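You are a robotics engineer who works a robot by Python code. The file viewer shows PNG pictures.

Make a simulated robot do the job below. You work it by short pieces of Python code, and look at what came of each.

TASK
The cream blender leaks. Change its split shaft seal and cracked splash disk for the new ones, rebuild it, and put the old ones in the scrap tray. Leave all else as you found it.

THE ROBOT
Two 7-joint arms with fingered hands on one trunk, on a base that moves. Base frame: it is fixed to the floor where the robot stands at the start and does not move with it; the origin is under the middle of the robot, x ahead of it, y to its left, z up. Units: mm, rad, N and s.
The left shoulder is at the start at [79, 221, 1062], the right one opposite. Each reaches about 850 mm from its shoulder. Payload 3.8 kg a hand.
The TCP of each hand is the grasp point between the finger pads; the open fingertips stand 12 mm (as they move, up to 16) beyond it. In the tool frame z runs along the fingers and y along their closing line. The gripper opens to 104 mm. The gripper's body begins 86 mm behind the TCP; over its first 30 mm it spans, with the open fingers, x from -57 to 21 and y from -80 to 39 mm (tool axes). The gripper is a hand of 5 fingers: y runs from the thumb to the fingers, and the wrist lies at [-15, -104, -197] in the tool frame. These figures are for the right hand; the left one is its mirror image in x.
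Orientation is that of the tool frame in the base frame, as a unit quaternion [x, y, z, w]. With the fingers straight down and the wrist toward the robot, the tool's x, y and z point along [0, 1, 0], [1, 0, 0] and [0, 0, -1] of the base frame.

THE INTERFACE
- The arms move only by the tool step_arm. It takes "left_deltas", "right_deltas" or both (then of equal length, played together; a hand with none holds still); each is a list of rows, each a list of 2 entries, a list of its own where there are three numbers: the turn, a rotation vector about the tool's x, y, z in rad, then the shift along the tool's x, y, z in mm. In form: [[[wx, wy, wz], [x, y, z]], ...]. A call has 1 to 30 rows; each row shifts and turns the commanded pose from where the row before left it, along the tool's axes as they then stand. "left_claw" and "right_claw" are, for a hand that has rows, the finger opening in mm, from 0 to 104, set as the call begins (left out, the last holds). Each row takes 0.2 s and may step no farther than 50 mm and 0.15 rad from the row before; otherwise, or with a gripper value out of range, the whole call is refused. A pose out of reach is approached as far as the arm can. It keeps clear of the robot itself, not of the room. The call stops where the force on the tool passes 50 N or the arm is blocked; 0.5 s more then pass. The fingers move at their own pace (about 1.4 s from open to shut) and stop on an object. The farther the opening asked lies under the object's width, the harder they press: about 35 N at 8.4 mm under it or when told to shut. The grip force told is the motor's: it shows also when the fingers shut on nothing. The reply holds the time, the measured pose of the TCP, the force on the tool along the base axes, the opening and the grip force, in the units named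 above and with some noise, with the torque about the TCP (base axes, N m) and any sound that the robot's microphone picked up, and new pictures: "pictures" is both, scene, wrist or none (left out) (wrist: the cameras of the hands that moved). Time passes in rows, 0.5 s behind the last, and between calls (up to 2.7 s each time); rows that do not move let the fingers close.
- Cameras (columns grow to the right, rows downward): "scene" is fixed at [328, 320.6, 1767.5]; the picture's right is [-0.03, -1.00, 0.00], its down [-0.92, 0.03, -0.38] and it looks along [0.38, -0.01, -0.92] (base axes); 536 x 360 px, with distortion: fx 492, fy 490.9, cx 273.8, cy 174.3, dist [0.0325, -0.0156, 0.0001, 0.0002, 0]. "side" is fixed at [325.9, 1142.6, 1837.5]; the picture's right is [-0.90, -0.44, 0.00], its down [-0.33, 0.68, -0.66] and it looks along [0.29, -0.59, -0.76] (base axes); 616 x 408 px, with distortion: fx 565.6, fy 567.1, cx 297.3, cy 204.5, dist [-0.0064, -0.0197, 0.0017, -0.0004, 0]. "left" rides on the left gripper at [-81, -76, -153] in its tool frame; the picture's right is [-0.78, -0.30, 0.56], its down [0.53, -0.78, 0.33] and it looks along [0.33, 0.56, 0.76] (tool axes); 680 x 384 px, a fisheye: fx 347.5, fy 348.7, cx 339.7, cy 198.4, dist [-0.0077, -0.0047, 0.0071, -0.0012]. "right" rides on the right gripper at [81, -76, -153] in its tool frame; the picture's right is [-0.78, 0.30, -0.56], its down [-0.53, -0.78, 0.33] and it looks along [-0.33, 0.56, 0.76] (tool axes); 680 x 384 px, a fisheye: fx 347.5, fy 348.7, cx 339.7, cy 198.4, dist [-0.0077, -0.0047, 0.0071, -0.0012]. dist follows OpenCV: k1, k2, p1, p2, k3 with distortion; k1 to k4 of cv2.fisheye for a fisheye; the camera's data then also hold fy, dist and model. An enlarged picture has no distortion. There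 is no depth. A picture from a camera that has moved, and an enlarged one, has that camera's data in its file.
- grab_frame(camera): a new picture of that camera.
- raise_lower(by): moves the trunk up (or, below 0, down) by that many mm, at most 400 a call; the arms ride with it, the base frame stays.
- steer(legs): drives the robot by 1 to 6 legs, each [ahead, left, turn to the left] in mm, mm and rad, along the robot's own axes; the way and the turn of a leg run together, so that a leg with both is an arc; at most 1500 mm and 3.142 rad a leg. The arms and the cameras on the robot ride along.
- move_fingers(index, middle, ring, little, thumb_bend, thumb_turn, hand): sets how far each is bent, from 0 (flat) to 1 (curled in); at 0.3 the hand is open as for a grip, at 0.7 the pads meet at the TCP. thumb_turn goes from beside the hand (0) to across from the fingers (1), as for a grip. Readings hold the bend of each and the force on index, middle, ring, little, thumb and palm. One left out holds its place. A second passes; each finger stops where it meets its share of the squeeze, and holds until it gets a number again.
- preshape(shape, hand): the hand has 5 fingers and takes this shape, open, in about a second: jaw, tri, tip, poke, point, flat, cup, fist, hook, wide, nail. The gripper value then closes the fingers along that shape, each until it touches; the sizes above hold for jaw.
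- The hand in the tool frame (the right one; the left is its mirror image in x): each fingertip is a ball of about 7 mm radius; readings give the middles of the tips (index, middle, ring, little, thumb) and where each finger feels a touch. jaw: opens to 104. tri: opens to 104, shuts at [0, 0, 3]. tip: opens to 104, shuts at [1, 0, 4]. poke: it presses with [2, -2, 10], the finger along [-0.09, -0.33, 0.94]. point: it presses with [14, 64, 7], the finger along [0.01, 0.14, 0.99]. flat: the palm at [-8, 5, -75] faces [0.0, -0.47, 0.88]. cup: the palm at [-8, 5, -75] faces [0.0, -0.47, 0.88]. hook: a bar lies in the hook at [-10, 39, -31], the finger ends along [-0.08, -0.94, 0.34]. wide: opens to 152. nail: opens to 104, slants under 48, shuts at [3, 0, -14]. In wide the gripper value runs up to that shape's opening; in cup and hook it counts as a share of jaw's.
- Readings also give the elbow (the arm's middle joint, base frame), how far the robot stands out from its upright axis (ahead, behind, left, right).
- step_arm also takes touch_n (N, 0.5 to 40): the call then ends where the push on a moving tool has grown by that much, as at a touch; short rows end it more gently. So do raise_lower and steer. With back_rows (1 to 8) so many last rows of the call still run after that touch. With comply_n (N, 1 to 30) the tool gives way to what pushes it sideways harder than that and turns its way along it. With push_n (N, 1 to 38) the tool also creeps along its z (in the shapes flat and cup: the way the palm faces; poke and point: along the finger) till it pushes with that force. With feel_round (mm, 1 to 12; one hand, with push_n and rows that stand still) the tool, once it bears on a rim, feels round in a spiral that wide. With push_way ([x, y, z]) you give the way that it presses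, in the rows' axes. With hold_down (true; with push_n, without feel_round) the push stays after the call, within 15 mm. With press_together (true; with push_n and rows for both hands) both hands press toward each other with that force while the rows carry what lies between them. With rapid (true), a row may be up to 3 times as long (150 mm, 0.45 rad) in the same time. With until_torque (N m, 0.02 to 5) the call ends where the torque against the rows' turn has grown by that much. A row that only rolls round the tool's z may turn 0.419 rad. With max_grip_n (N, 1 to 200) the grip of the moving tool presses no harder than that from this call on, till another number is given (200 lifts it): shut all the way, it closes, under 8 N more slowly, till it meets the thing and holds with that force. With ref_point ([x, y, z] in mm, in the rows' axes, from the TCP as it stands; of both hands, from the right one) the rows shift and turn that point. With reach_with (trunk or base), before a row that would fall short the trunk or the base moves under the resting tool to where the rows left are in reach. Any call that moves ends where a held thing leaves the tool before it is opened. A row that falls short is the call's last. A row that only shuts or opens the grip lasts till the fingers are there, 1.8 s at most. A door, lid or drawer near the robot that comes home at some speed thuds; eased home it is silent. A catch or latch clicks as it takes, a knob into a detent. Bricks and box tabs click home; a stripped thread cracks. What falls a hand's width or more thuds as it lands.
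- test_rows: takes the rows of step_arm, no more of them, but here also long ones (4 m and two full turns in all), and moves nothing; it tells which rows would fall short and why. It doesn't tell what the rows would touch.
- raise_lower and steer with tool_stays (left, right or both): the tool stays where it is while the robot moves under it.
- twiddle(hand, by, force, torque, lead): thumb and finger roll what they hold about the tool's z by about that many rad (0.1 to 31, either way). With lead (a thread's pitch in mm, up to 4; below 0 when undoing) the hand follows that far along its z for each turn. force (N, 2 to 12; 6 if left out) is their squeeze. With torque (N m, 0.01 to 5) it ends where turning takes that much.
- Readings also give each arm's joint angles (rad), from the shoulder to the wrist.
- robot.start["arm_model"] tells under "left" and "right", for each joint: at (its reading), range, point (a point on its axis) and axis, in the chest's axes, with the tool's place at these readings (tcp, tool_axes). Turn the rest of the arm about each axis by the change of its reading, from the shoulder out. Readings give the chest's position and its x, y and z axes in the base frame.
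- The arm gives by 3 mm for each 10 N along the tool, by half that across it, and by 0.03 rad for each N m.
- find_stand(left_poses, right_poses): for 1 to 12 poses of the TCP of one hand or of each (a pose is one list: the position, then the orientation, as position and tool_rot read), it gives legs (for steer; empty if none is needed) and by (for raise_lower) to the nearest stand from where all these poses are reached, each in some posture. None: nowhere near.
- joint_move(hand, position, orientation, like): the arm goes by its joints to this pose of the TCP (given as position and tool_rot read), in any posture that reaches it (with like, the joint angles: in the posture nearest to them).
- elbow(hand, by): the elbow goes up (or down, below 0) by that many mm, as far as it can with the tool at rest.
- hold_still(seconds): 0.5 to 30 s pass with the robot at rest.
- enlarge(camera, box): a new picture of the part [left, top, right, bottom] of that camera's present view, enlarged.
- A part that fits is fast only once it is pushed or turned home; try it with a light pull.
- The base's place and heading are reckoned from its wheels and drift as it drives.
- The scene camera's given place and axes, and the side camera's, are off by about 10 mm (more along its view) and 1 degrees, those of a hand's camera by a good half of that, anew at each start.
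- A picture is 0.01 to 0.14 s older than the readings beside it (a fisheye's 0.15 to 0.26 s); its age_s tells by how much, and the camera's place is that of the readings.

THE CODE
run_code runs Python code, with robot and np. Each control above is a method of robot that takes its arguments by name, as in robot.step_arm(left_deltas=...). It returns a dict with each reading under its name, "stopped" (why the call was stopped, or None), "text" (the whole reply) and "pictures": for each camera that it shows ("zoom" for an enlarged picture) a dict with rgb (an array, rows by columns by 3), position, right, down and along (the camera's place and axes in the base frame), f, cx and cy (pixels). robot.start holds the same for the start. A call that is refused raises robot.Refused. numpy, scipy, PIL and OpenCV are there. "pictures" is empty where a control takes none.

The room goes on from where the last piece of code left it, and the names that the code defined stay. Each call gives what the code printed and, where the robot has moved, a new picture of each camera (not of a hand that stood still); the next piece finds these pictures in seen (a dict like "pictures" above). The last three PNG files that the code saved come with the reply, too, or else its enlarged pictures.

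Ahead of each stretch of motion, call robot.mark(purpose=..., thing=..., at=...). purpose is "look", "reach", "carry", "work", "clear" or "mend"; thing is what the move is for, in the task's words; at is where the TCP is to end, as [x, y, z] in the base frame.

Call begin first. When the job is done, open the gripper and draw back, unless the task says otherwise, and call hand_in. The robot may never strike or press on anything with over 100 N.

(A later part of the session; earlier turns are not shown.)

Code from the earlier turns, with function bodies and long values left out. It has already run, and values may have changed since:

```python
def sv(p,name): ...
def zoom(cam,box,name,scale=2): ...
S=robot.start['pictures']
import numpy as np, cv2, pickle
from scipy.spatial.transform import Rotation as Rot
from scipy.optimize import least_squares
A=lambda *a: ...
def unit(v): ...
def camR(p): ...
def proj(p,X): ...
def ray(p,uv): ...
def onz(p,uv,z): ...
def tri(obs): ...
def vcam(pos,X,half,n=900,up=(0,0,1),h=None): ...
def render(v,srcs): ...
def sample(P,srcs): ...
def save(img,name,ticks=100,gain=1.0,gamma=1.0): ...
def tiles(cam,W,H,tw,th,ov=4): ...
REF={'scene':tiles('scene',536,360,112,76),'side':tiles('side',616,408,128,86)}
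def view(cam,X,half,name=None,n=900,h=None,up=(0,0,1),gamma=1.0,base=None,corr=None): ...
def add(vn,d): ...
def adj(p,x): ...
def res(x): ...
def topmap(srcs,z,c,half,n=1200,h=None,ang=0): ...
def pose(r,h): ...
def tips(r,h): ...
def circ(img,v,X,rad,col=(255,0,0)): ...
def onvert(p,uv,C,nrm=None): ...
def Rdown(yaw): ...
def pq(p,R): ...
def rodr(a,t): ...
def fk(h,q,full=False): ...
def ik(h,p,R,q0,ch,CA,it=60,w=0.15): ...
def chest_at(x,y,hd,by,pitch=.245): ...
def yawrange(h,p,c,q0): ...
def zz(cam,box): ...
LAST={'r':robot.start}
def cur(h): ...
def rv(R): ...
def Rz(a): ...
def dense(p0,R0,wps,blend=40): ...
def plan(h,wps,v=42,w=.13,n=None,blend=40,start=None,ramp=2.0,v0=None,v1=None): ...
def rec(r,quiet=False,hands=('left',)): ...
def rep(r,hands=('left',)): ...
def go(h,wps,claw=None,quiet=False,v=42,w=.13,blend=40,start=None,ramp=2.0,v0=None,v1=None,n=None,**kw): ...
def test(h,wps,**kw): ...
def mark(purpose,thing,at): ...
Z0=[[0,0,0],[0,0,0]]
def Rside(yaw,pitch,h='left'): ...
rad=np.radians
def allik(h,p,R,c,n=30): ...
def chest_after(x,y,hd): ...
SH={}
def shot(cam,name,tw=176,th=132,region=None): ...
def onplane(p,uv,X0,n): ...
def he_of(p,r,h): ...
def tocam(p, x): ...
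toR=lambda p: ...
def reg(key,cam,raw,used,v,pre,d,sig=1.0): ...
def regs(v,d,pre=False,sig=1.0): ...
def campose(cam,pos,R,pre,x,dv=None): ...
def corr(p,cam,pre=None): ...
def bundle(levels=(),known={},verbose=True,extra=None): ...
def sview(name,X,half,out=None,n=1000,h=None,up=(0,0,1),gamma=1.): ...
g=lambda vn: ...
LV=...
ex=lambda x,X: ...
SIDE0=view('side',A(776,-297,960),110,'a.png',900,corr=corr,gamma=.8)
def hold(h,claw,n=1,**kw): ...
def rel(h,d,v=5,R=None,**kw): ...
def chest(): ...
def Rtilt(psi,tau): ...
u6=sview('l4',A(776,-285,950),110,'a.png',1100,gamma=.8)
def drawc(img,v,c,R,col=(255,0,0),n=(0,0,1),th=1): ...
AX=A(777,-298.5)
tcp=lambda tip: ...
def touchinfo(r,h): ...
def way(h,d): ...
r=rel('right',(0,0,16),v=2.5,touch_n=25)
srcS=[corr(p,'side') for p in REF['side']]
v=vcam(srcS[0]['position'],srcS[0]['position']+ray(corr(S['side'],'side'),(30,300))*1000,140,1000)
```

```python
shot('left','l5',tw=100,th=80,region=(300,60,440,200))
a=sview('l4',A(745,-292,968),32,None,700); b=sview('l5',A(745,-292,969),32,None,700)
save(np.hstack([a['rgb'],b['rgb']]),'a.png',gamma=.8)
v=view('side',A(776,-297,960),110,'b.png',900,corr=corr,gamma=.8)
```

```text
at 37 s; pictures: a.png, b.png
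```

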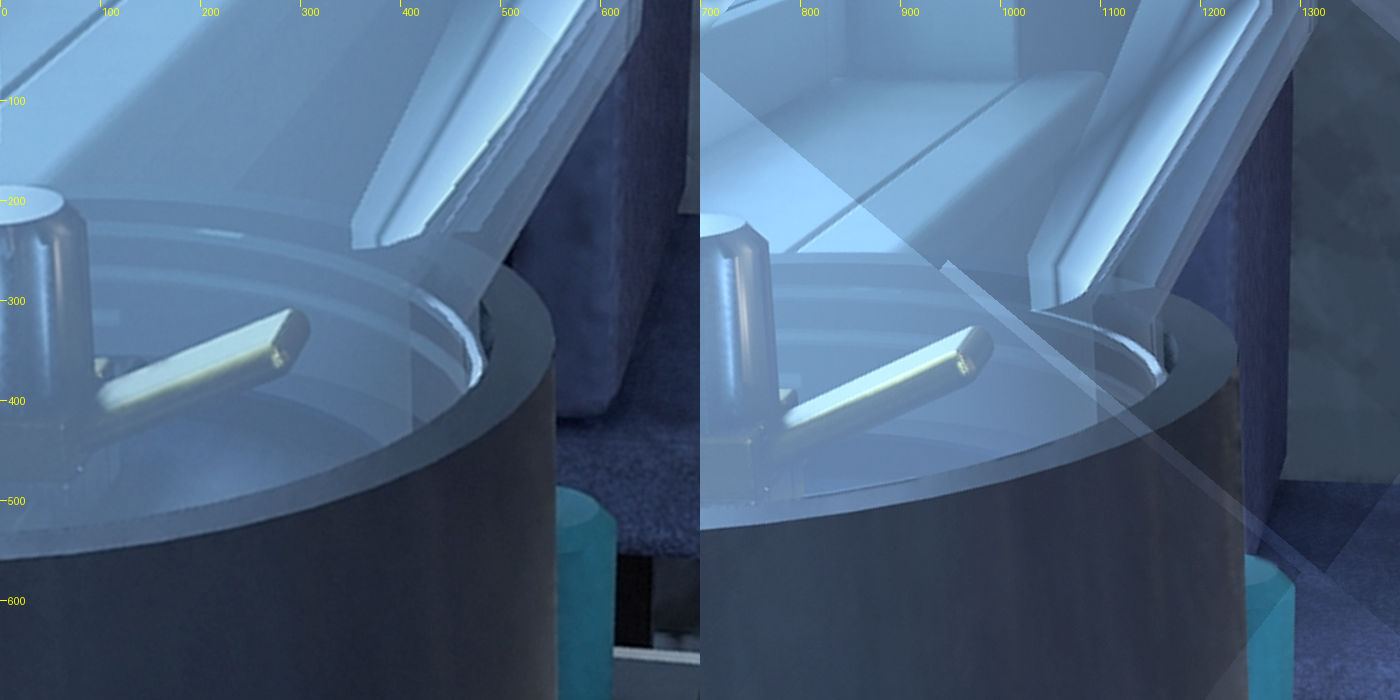

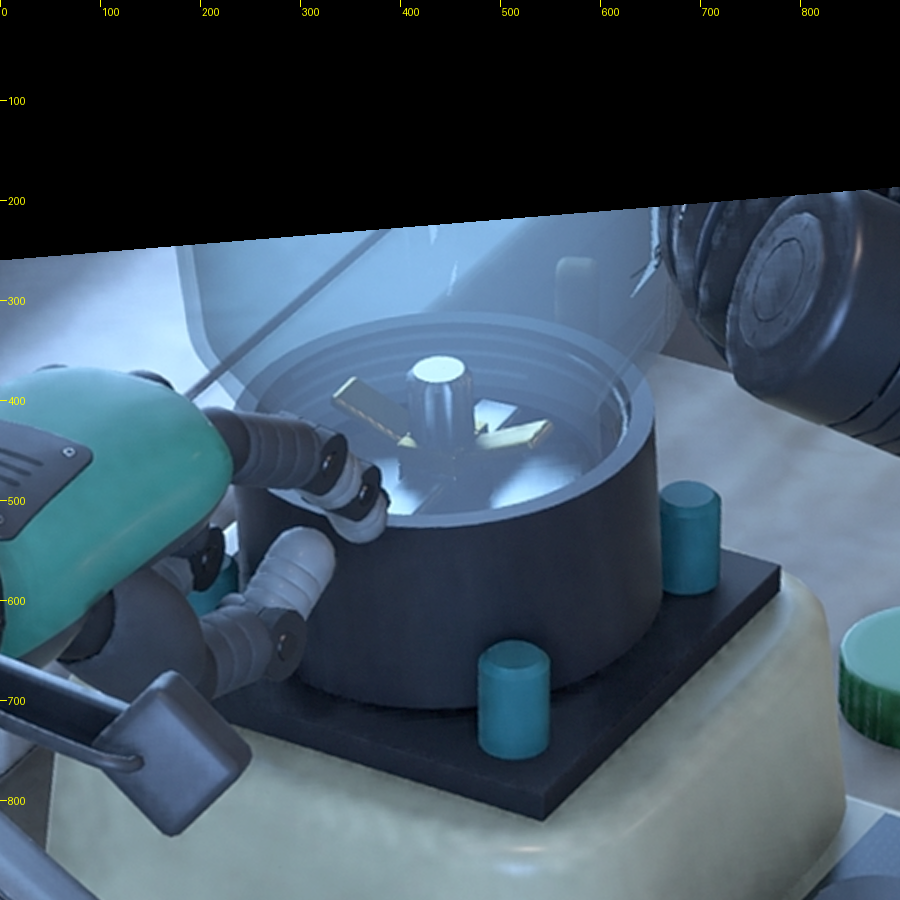

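```python
lib4='''
from scipy.ndimage import map_coordinates, gaussian_filter, gaussian_filter1d
def circle(c,R,n=(0,0,1),a0=0,a1=360,N=90):
    n=unit(n); a=unit(A(1,0,0)-n*n[0]); b=np.cross(n,a); t=np.radians(np.linspace(a0,a1,N))
    return A(c)+R*(np.outer(np.cos(t),a)+np.outer(np.sin(t),b))
def line(p,q,N=30): return A(p)+np.outer(np.linspace(0,1,N),A(q)-A(p))
def findedges(v,P3,k,sg=1.2,minG=1.5):
    if 'g' not in v: v['g']=gaussian_filter(255*(v['rgb']/255.)**.7,(1.,1.,0))
    q=proj(v,P3); t=unit(np.gradient(q,axis=0)); n=np.stack([-t[:,1],t[:,0]],1); s=np.arange(-k,k+.01,.5)
    prof=0
    for o in(-2,0,2):
        Q=q[:,None]+n[:,None]*s[None,:,None]+t[:,None]*o
        prof=prof+np.stack([map_coordinates(v['g'][...,c],[Q[...,1],Q[...,0]],order=1,mode='nearest') for c in range(3)],-1)/3
    G=np.linalg.norm(gaussian_filter1d(prof,sg*2,axis=1,order=1,mode='nearest'),axis=2)*2
    Gw=G*(1-.35*(s/k)**2); i=np.clip(Gw.argmax(1),1,len(s)-2); j=np.arange(len(q)); a,b,c=G[j,i-1],G[j,i],G[j,i+1]
    d=s[i]+.5*np.clip((a-c)/(2*(a-2*b+c)-1e-9),-1,1); H,W=v['rgb'].shape[:2]
    ok=(b>minG)&(i>1)&(i<len(s)-2)&(q[:,0]>k)&(q[:,0]<W-k)&(q[:,1]>k)&(q[:,1]<H-k)
    return q+n*d[:,None],n,ok
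def efit(model,x0,ks=(14,7,4),prior=None,out=None,gamma=.8,minG=1.5,show=True):
    x=A(x0).copy(); x0=A(x0)
    for k in ks:
        E=[findedges(v,P3,k,minG=minG) for v,P3 in model(x)]
        def res(x):
            r=[((proj(v,P3)-e)*n).sum(1)[ok] for (v,P3),(e,n,ok) in zip(model(x),E)]
            if prior is not None: r.append((x-x0)/A(prior))
            return np.concatenate(r)
        s=least_squares(res,x,loss='cauchy',f_scale=max(.8,k/6)); x=s.x
    if show: print('fit',x,'n',len(s.fun),'med %.2f'%np.median(np.abs(s.fun)),'inl %.2f'%np.mean(np.abs(s.fun)<1.5))
    if out: overlay(model(x),out,gamma)
    return x
def overlay(curves,out,gamma=.8):
    ims={}
    for v,P3 in curves:
        im=ims.setdefault(id(v),(255*(v['rgb']/255.)**gamma).astype(np.uint8))
        for q in proj(v,P3): cv2.circle(im,(int(q[0]*16),int(q[1]*16)),14,(255,255,0),-1,cv2.LINE_AA,4)
    H=max(i.shape[0] for i in ims.values())
    save(np.hstack([np.pad(i,((0,H-i.shape[0]),(0,0),(0,0))) for i in ims.values()]),out)
def nrm(a,b): return unit(A(a,b,1))
'''
open('lib4.py','w').write(lib4); exec(lib4)
vl5=view('left',A(778,-295,950),75,None,800,corr=corr); vs5=view('side',A(776,-297,950),75,None,800,corr=corr)
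def mcol(x):
    c=x[:3]; n=nrm(x[3],x[4]); return [(vl5,circle(c,x[5],n,100,215,50)),(vl5,circle(c-n*x[6],x[5],n,65,125,30)),(vs5,circle(c,x[5],n,95,330,80)),(vs5,circle(c-n*x[6],x[5],n,75,110,20)),(vs5,circle(c-n*x[6],x[5],n,130,165,20))]
xc=efit(mcol,[779,-298,966,.04,.02,51.5,50],ks=(20,10,5),prior=[5,5,5,.1,.1,1,2],out='a.png')
print('tilt deg',np.degrees(xc[3:5]))
```

```text
fit [ 779.37 -302.81  963.98    0.08    0.01   51.85   50.34] n 195 med 0.96 inl 0.61
tilt deg [4.54 0.41]
at 37 s; pictures: a.png
```

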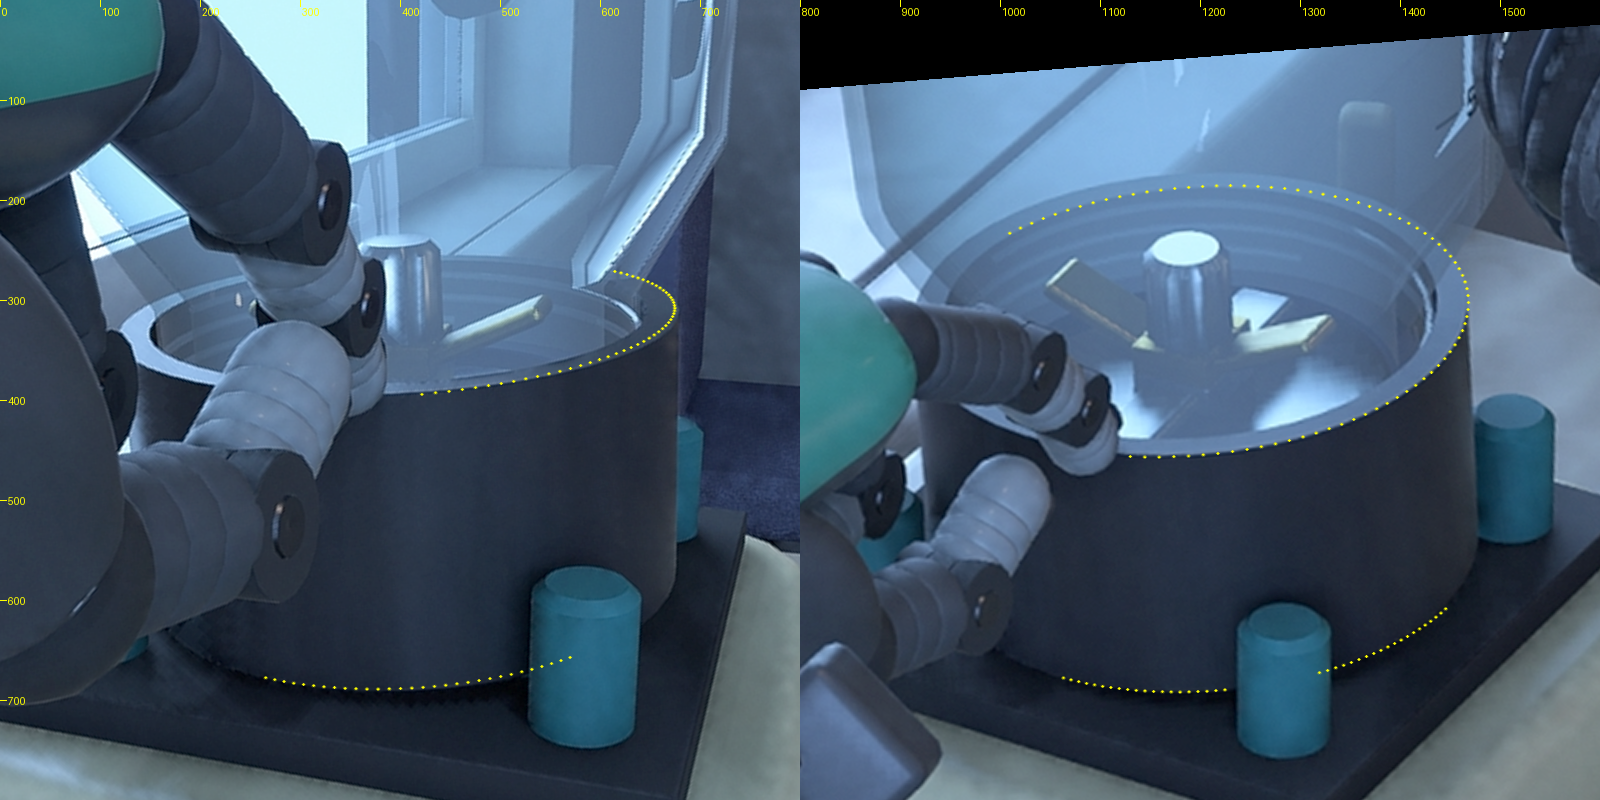

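```python
vr5=view('right',A(785,-298,1150),95,None,900,corr=corr)
def mlid_(v):
    def m(x):
        c=x[:3]; n=nrm(x[3],x[4]); return [(v,circle(c,x[5],n,0,360,120)),(v,circle(c-n*x[6],x[5],n,95,190,40))]
    return m
v0=sview('r3',A(778,-298,1150),95,None,900)
def m0(x):
    return [(v0,circle((*AX,x[0])+A(x[3],x[4],0),x[1],(0,0,1),60,290,100)),(v0,circle((*AX,x[0]-x[2])+A(x[3],x[4],0),x[1],(0,0,1),95,240,60))]
x0=efit(m0,[1148,71,9.5,0,0],ks=(20,10,5),prior=[5,5,2,.5,.5],out='b.png')
xl5=efit(mlid_(vr5),[792,-297,1149,.075,.02,x0[1],x0[2]],ks=(40,20,10,5),prior=[9,9,9,.1,.1,.05,.05],out='a.png'); print(np.degrees(xl5[3:5]))
```

```text
fit [1148.81   71.52    9.73    0.      0.  ] n 165 med 0.27 inl 0.95
fit [ 789.43 -297.63 1150.27    0.05    0.02   71.52    9.66] n 156 med 0.19 inl 0.97
[2.77 1.24]
at 37 s; pictures: b.png, a.png
```

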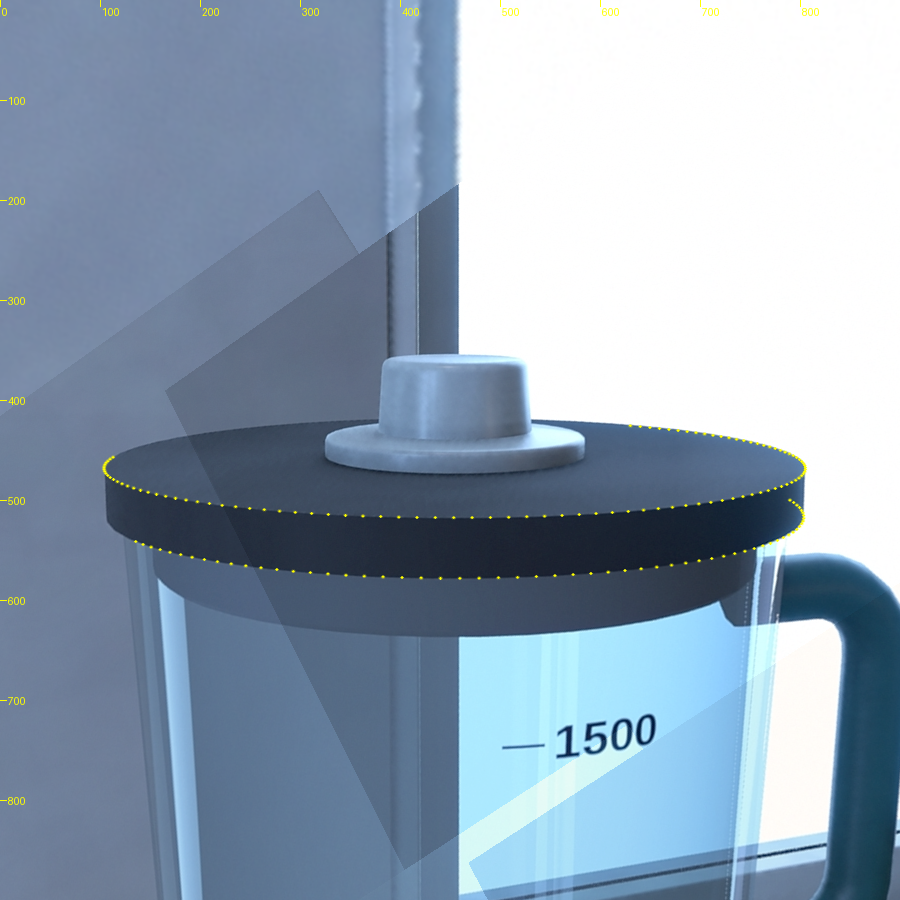

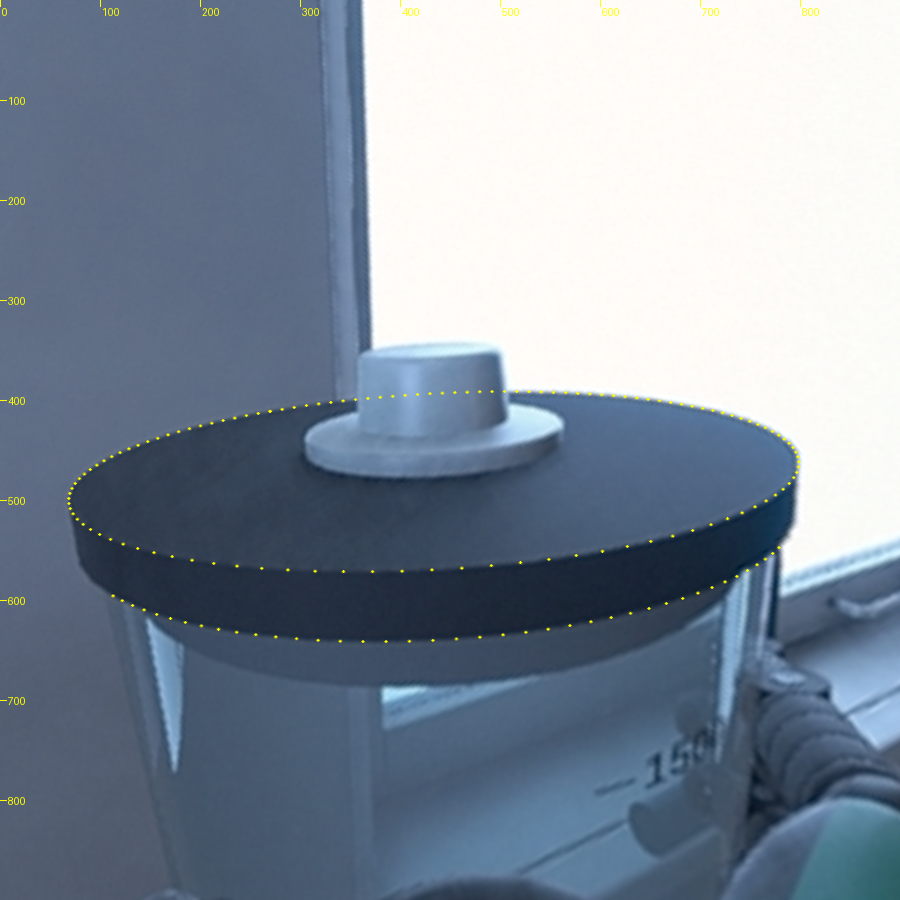

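```python
def go2(wl,wr,n=None,lc=None,rc=None,v=42,w=.13,ramp=2.,**kw):
    n=n or max(len(plan('left',wl,v,w,ramp=ramp)),len(plan('right',wr,v,w,ramp=ramp)))
    a=dict(left_deltas=plan('left',wl,v,w,n=n,ramp=ramp),right_deltas=plan('right',wr,v,w,n=n,ramp=ramp))
    if lc is not None: a['left_claw']=lc
    if rc is not None: a['right_claw']=rc
    return rec(robot.step_arm(**a,**kw),hands=('left','right'))
LID=(71.52,9.7)
def lidfit(guess,out=None):
    v=view('right',A(guess[:3]),95,None,900,corr=corr)
    x=efit(mlid_(v),[*guess[:5],*LID],ks=(40,20,10,5),prior=[9,9,9,.1,.1,.02,.02],out=out,show=False)
    print('lid',x[:3],'tilt',np.degrees(x[3:5]),'foot',x[:3]-nrm(*x[3:5])*186); return x
def upright(h,c,n,target,spin=0):
    p,R=cur(h); Q=Rz(spin)@Rot.align_vectors([[0,0,1]],[n])[0].as_matrix(); return A(target)+Q@(p-A(c)),Q@R
pR,RR=upright('right',xl5[:3],nrm(*xl5[3:5]),(777,-299.5,1149)); print(pR)
pL,RL=cur('left'); tipnow=tips(LAST['r'],'left')[0]
tt=A(777+56*np.cos(rad(108)),-299.5+56*np.sin(rad(108)),971.5)
mark('mend','blender jar',pR)
r=go2([(pL+(tt-tipnow)*.4+A(0,2.5,2),None),(pL+tt-tipnow,None)],[(pR,RR)],n=8)
touchinfo(r,'left'); print(tips(r,'left')[0],r['left_fingertips'][0]); xl5=lidfit([777,-299.5,1149,0,0])
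v=view('left',A(770,-260,965),45,'a.png',900,corr=corr,gamma=.8)
```

```text
[ 769.05 -300.09 1085.05]
L t39 p [ 782.8 -196.   939.3] yaw -101.0 z [-0.091, -0.487, -0.869] F [-0.6, 2.6, 1.1] T [-0.01, 0.0, -0.07] w 96.1 g 0.1 ff [1.9, 0.0, 0.1, 0.1, 0.0, 0.0]
R t39 p [ 767.8 -299.9 1087.2] yaw -107.9 z [0.95, -0.299, -0.092] F [2.4, -0.6, -6.6] T [0.12, -0.3, 0.04] w 126.4 g 35.5 ff [10.2, 8.8, 7.8, 8.0, 35.9, 0.0]
   finger 0 tip [ 758.67 -246.38  970.28] contact [ 759.67 -251.82  967.7 ] dir [ 0.16 -0.89 -0.42]
[ 758.67 -246.38  970.28] [-14.1, 62.3, -0.2]
lid [ 777.26 -299.99 1149.94] tilt [-0.4   0.55] foot [ 778.56 -301.77  963.96]
at 39 s; pictures: scene, right, left, side, a.png
```

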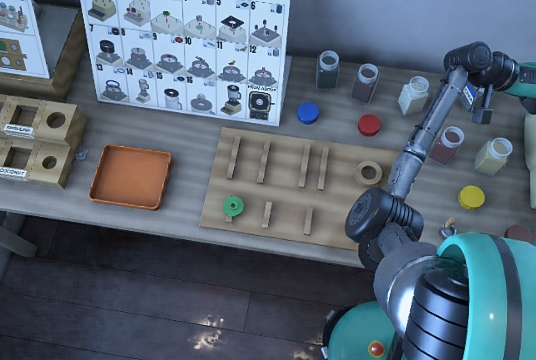

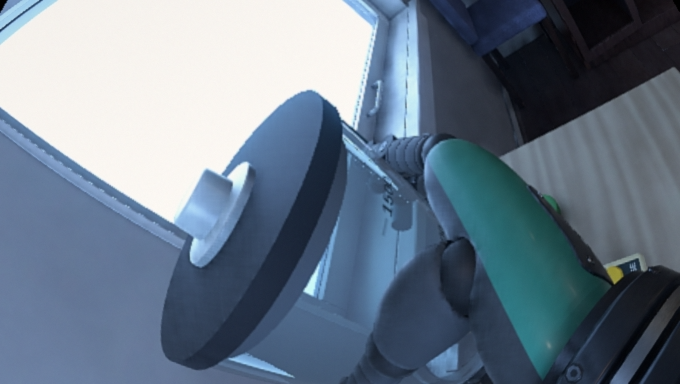

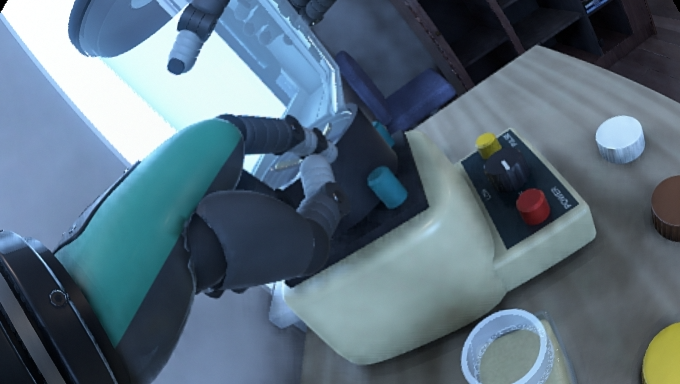

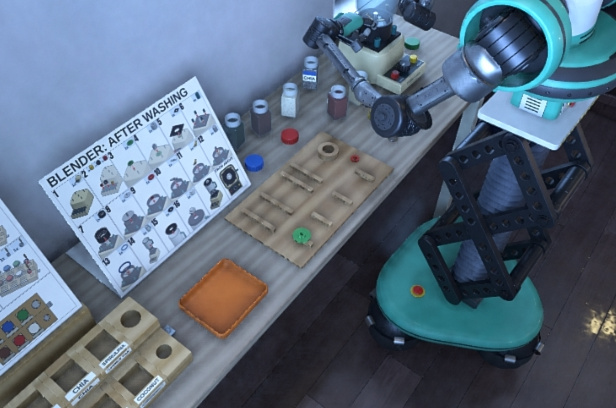

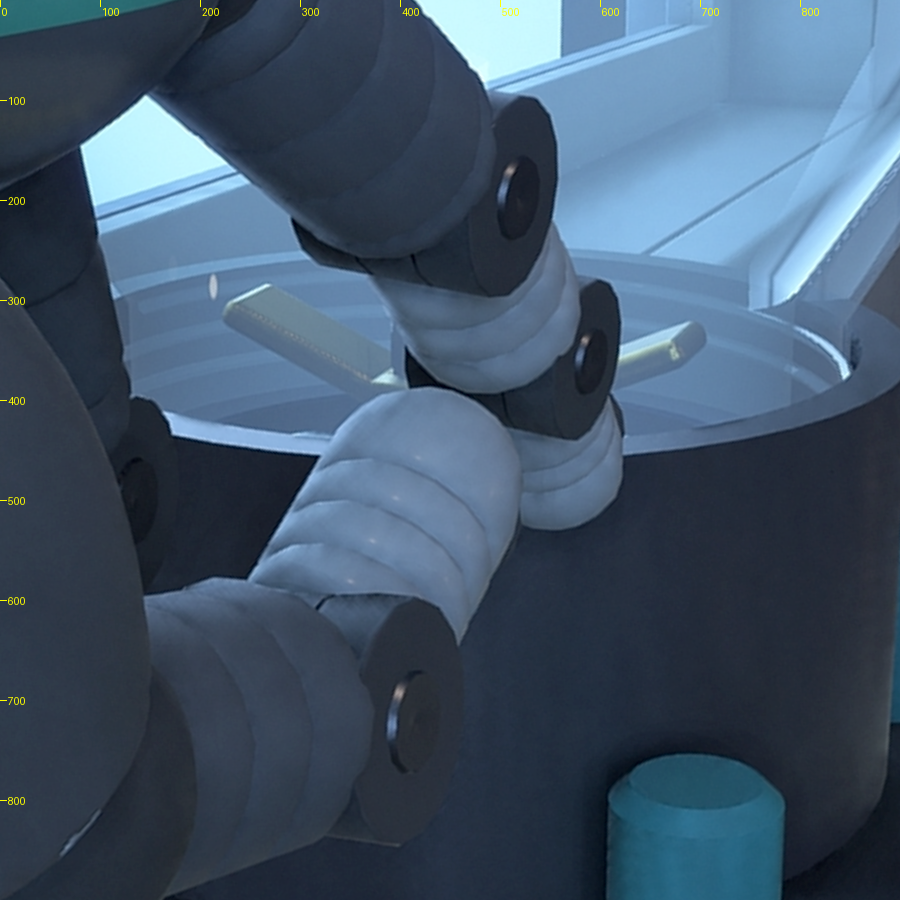

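```python
inw=-A(np.cos(rad(110)),np.sin(rad(110)),0)
pL,RL=cur('left'); pR,RR=cur('right')
mark('work','blender collar',pL)
r=go2([(pL+A(0,0,2.5),None,1),(pL+A(0,0,2.5)+inw*3.5,None)],[(pR+A(0,0,-3),None)],n=4,ramp=.5)
touchinfo(r,'left'); print(tips(r,'left')[0])
r=rec(robot.step_arm(left_deltas=[Z0]*5,push_n=12,push_way=way('left',A(0,0,-1)+inw*.05)),hands=('left','right'))
touchinfo(r,'left'); print(tips(r,'left')[0],r['left_fingertips'][0])
v=view('left',A(770,-260,965),45,'a.png',900,corr=corr,gamma=.8)
```

```text
L t41 p [ 782.7 -197.7  942. ] yaw -100.9 z [-0.088, -0.483, -0.871] F [-0.4, 1.4, -0.7] T [0.01, -0.07, -0.02] w 96.1 g 0.1 ff [1.9, 0.1, 0.1, 0.0, 0.0, 0.1]
R t41 p [ 768.1 -299.9 1084.1] yaw -107.9 z [0.95, -0.299, -0.092] F [2.9, -0.7, -4.3] T [0.15, -0.25, 0.01] w 126.4 g 33.9 ff [10.3, 8.7, 7.5, 7.4, 34.6, 0.1]
   finger 0 tip [ 760.35 -247.29  972.35] contact [ 762.12 -253.42  977.75] dir [ 0.21 -0.73  0.65]
[ 760.35 -247.29  972.35]
L t43 p [ 783.3 -197.9  932. ] yaw -100.9 z [-0.093, -0.51, -0.855] F [-0.2, 8.1, 7.9] T [-0.76, 0.23, -0.17] w 0.0 g 0.0 ff [11.7, 0.0, 0.1, 0.1, 0.1, 0.0]
R t43 p [ 768.  -299.5 1084.2] yaw -107.9 z [0.95, -0.3, -0.089] F [3.6, -1.9, -4.4] T [0.15, -0.28, 0.02] w 126.4 g 33.5 ff [10.1, 8.8, 7.5, 7.4, 33.5, 0.1]
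   finger 0 tip [ 758.12 -250.17  968.33] contact [ 759.37 -253.88  964.45] dir [ 0.23 -0.67 -0.7 ]
[ 758.12 -250.17  968.33] [-14.8, 66.8, -2.1]
at 43 s; pictures: scene, right, left, side, a.png
```

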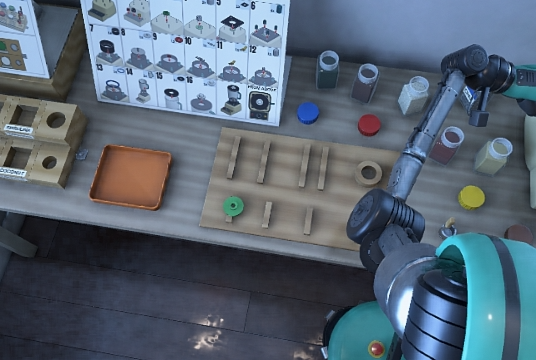

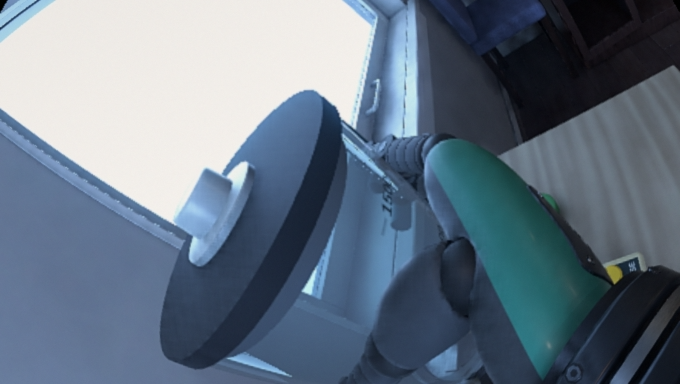

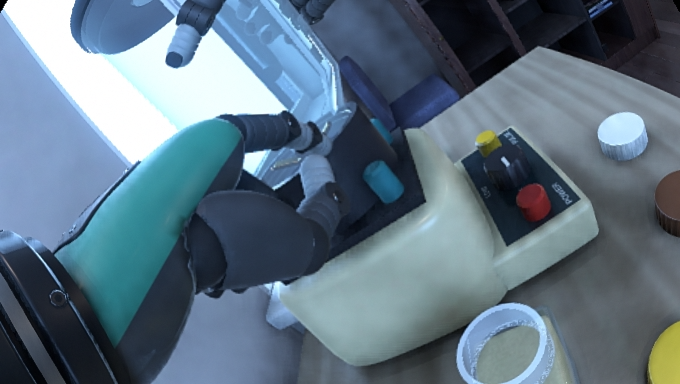

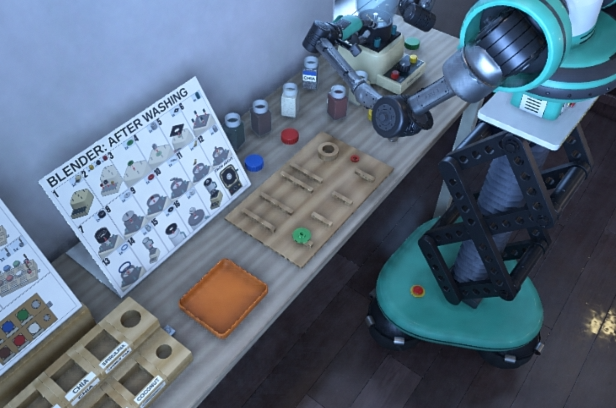

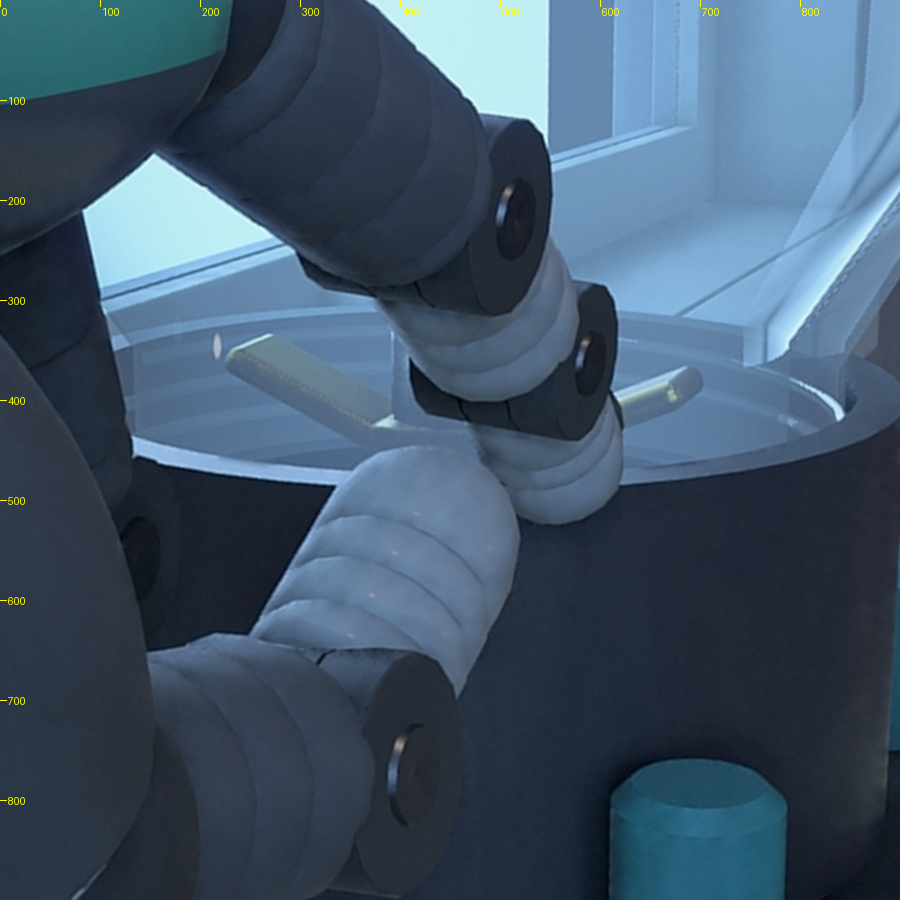

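```python
AX=A(777.5,-300)
pL,RL=cur('left')
Rpre=Rside(rad(-105),rad(20),'left'); ppre=A(*AX,985)-110*A(np.cos(rad(-105)),np.sin(rad(-105)),0)
RC=Rside(rad(-118),rad(20),'left'); pC=A(*AX,960)-3*A(np.cos(rad(-118)),np.sin(rad(-118)),0)
W=[(pL+A(-5,32,32),RL,15),(ppre,Rpre)]
test('left',W+[(pC,RC)])
for p_,R_ in ((ppre,Rpre),(pC,RC)):
    q,e,mg,pts_=ik('left',p_,R_,LAST['r']['left_joint angles'],*chest()); print(q,e,mg,pts_[3],pts_[5])
print('sill',*tri([(u6,(40,925)),(SIDE0,(5,775))]))
vs=vcam(srcS[0]['position'],A(880,-250,880),90,700); vs['rgb']=render(vs,srcS)
vv=sview('l4',A(880,-250,880),90,None,700); save(np.hstack([vs['rgb'],vv['rgb']]),'a.png',gamma=.8)
```

```text
19 every row is in reach
left fingertips at the last pose, as now bent (base frame): [[836.0, -335.0, 965.0], [798.0, -247.0, 963.0], [802.0, -236.0, 951.0], [805.0, -228.0, 942.0], [813.0, -298.0, 978.0]]
[ 0.29  0.31 -0.36  1.69  1.19 -0.73  0.53] 2.937011444719057e-13 0.7115363856065833 [485.52 200.66 988.85] [ 754.38   17.21 1038.32]
[ 0.53  0.19 -0.62  1.35  1.42 -0.69  0.3 ] 3.074277920629802e-13 0.588573364128061 [ 536.02  145.07 1010.01] [ 776.09  -80.2  1013.33]
sill [ 882.84 -263.32  866.73] [1.34 1.34]
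at 43 s; pictures: scene, side, a.png
```

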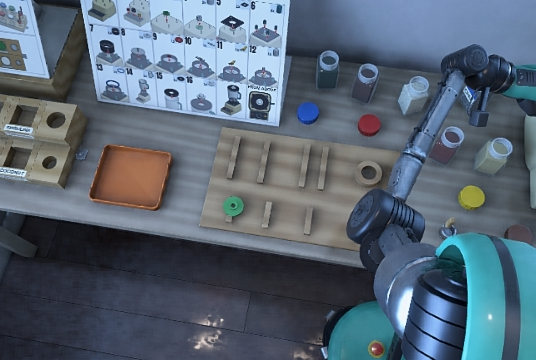

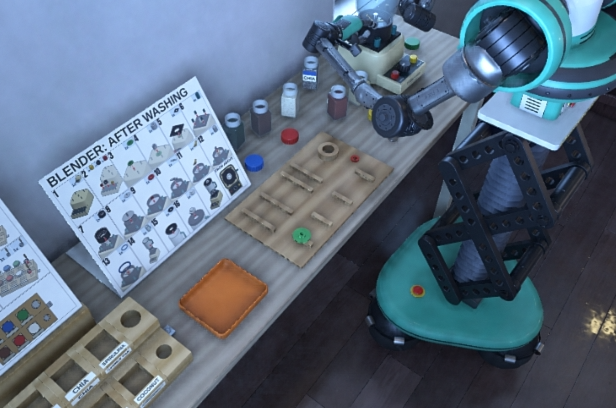

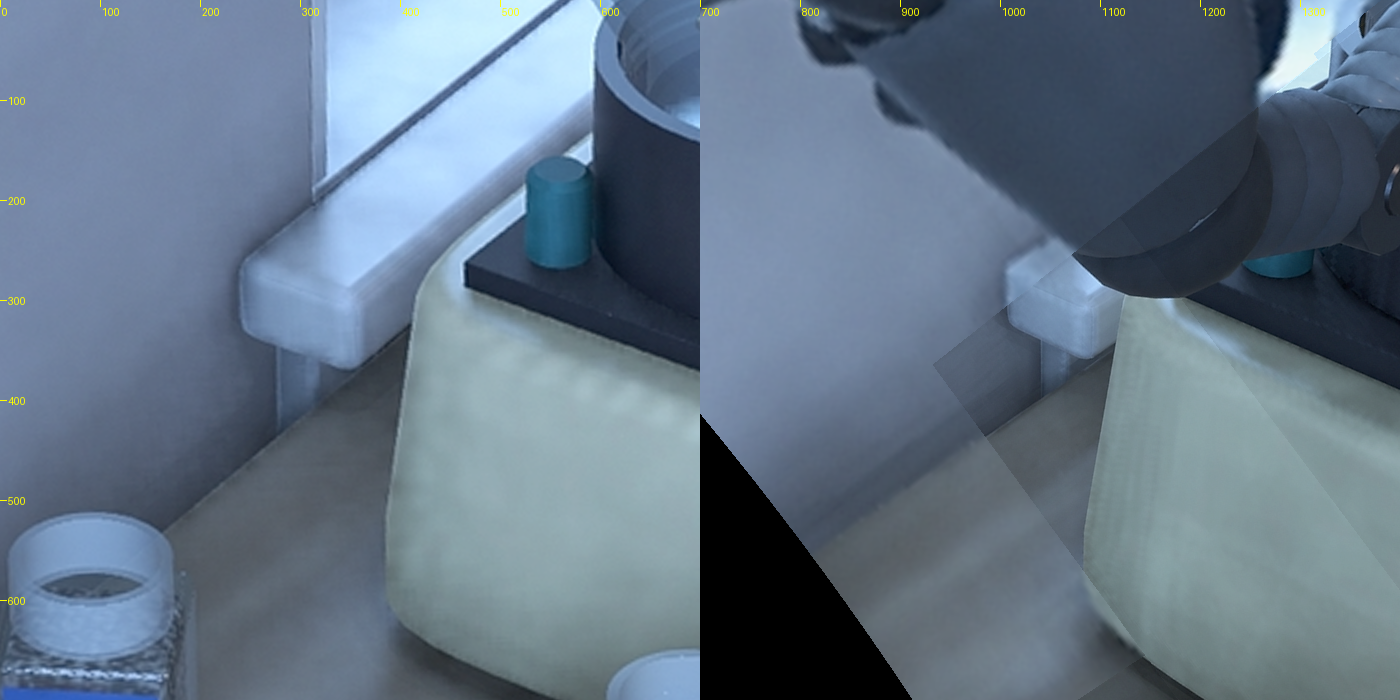

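```python
mark('mend','blender collar',pC)
r=go('left',W,v=25)
r=rec(robot.preshape(shape='wide',hand='left')); print(tips(r,'left')); rep(r,('right',))
shot('left','l6',region=(280,0,680,300))
u7=sview('l6',A(776,-295,945),110,'a.png',1100,gamma=.8)
xl5=lidfit([777,-299.5,1149,0,0])
```

```text
L t46 p [ 804.9 -197.8  979. ] yaw -14.7 z [-0.237, -0.898, -0.37] F [-0.3, 0.0, 0.0] T [-0.01, -0.02, -0.02] w 95.9 g 0.0 ff [0.0, 0.0, 0.0, 0.1, 0.0, 0.0]
L t47 p [ 804.9 -197.8  978.9] yaw -14.8 z [-0.238, -0.898, -0.37] F [0.4, -0.1, -0.5] T [0.02, 0.0, 0.02] w 126.8 g 0.0 ff [0.0, 0.0, 0.1, 0.0, 0.0, 0.0]
[[ 886.32 -207.98  989.26]
 [ 881.38 -203.91  972.03]
 [ 881.95 -196.65  956.48]
 [ 882.59 -173.93  946.89]
 [ 730.36 -167.56  984.07]]
R t47 p [ 768.1 -299.9 1084. ] yaw -107.9 z [0.95, -0.299, -0.092] F [2.3, 0.8, -4.2] T [0.15, -0.23, 0.0] w 126.4 g 33.7 ff [9.6, 8.7, 7.4, 7.3, 34.2, 0.1]
lid [ 775.92 -300.52 1148.26] tilt [-0.31  0.34] foot [ 776.92 -301.62  962.26]
at 48 s; pictures: scene, left, side, a.png
```

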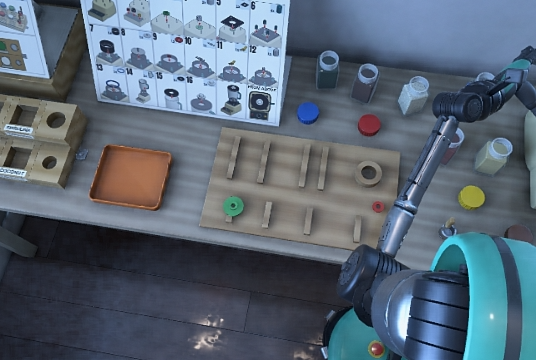

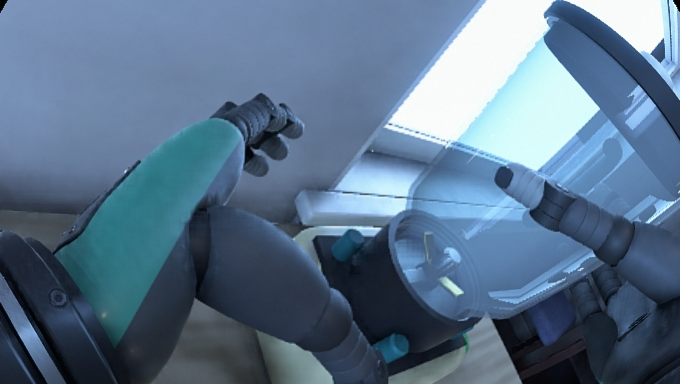

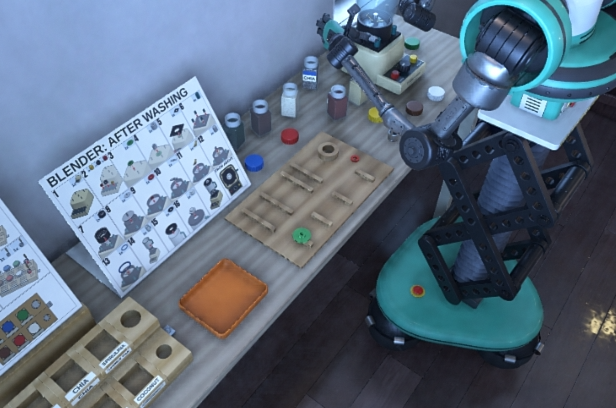

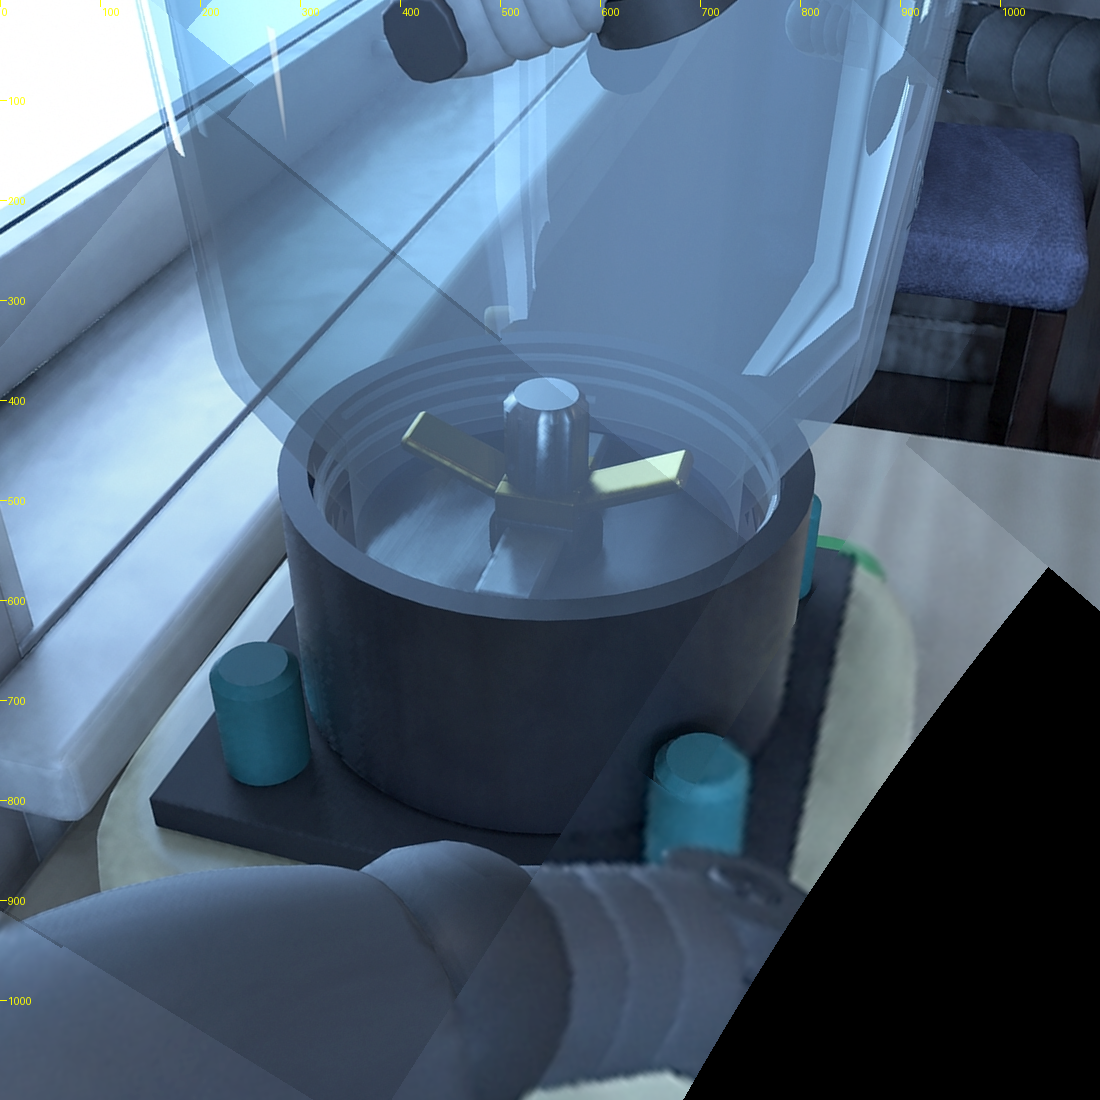

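```python
regs(u7,dict(postNL=(700,759),plFL=(150,798),postFL=(254,662)),sig=2)
P=bundle(LV,extra=ex,verbose=False); print(P['nut'],P['postNL'],P['postFL'],P['plFL'])
AX=A(777.3,-300.8); ac=A(np.cos(rad(-118)),np.sin(rad(-118)),0); pC=A(*AX,960)-3*ac
pR,RR=cur('right')
mark('reach','blender collar',pC)
r=go2([(pC-ac*45+A(0,0,8),Rside(rad(-114),rad(20),'left')),(pC-ac*18+A(0,0,2),RC)],[(pR+A(0,0,11),None)],lc=128,v=20)
print(tips(r,'left'))
r=go('left',[(pC,RC)],v=4,ramp=.5,touch_n=2.5); touchinfo(r,'left'); print(tips(r,'left')); rep(r,('right',))
```

```text
[ 777.56 -299.18  977.95] [ 744.33 -247.01  936.52] [ 828.74 -265.03  936.57] [ 849.   -252.53  911.26]
L t50 p [ 787.6 -281.8  963. ] yaw -27.9 z [-0.441, -0.83, -0.341] F [-0.1, -0.5, -0.1] T [-0.01, 0.0, 0.01] w 128.1 g 0.1 ff [0.0, 0.0, 0.0, 0.0, 0.1, 0.0]
R t50 p [ 767.7 -301.1 1095.6] yaw -107.9 z [0.949, -0.299, -0.096] F [1.8, 1.0, -9.8] T [0.25, -0.33, 0.03] w 126.3 g 34.7 ff [9.4, 8.9, 7.4, 8.1, 35.3, 0.1]
[[ 849.77 -313.21  969.61]
 [ 853.2  -309.06  953.  ]
 [ 858.08 -301.35  939.91]
 [ 866.15 -277.83  930.54]
 [ 727.34 -243.25  965.29]]
L t51 p [ 779.5 -296.7  959.5] yaw -28.4 z [-0.445, -0.827, -0.342] F [-0.1, 0.6, -0.1] T [-0.03, -0.01, 0.0] w 128.0 g 0.0 ff [0.0, 0.0, 0.0, 0.0, 0.0, 0.1]
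[[ 841.33 -328.64  966.77]
 [ 844.94 -324.57  950.18]
 [ 850.01 -316.95  937.12]
 [ 858.37 -293.52  927.75]
 [ 719.57 -257.61  961.12]]
R t51 p [ 767.7 -301.  1095.6] yaw -107.9 z [0.949, -0.299, -0.096] F [2.7, 0.5, -7.0] T [0.29, -0.34, 0.01] w 126.3 g 34.4 ff [9.4, 8.7, 7.5, 7.9, 35.2, 0.0]
at 51 s; pictures: scene, right, left, side
```

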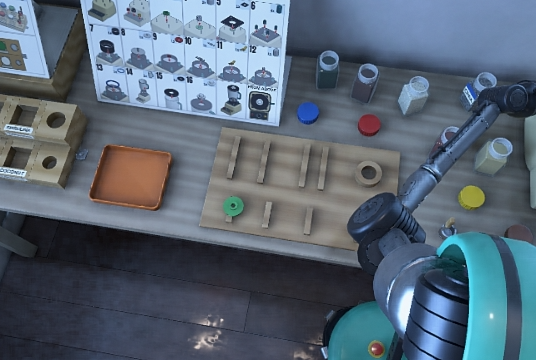

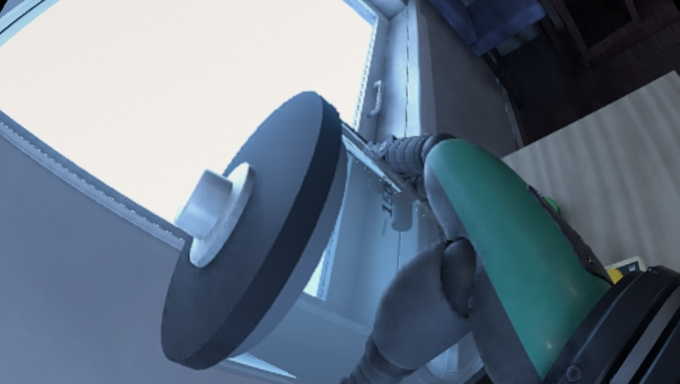

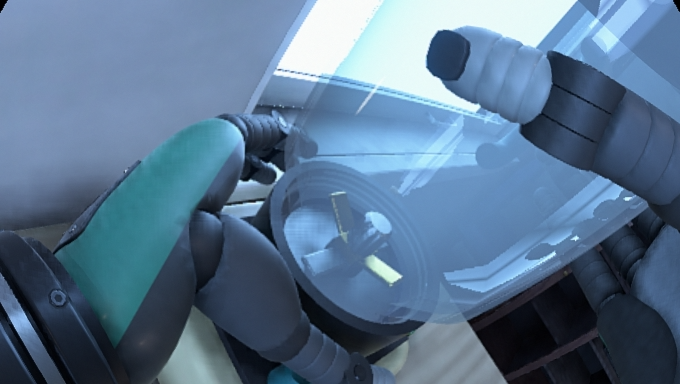

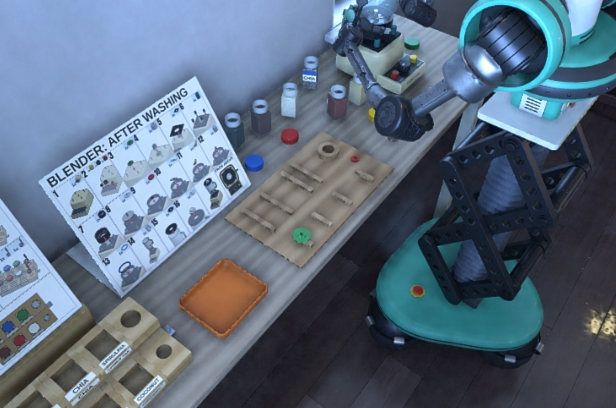

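```python
r=hold('left',85,max_grip_n=40); touchinfo(r,'left'); rep(r,('right',)); print(r['left_bend'])
```

```text
L t52 p [ 779.2 -295.7  958.5] yaw -28.5 z [-0.446, -0.827, -0.344] F [0.3, 3.4, 0.4] T [-0.15, -0.14, -0.02] w 97.7 g 35.0 ff [25.5, 8.9, 4.3, 1.9, 43.9, 0.0]
   tips [[-6.4, 57.6, 2.9], [11.4, 56.6, 4.3], [26.8, 55.2, 1.0], [43.5, 56.8, -19.7], [0.1, -56.4, 1.5]] touch [[-8.1, 49.3, -14.8], [10.5, 51.4, 5.3], [27.2, 50.1, 0.7], [44.2, 36.0, -41.4], [-1.2, -50.5, -9.8]]
   finger 0 tip [ 827.47 -327.46  963.83] contact [ 827.78 -309.38  971.46] dir [0.02 0.92 0.39]
   finger 1 tip [ 828.96 -322.8   946.63] contact [ 823.8  -321.42  947.1 ] dir [-0.96  0.26  0.09]
   finger 2 tip [ 831.8  -314.79  933.29] contact [ 827.51 -311.99  932.99] dir [-0.84  0.55 -0.06]
   finger 3 tip [ 845.24 -293.44  924.73] contact [ 836.74 -265.38  931.42] dir [-0.28  0.93  0.22]
   finger 4 tip [ 728.96 -270.04  957.58] contact [ 738.97 -263.9   962.72] dir [0.78 0.48 0.4 ]
R t52 p [ 768.1 -301.4 1095.7] yaw -108.1 z [0.948, -0.303, -0.092] F [3.4, -1.3, -7.4] T [0.15, -0.29, -0.07] w 126.2 g 33.3 ff [9.6, 8.9, 7.6, 7.9, 33.3, 0.0]
[0.31, 0.33, 0.34, 0.3, 0.3, 0.97]
at 52 s; pictures: scene, left, side
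```

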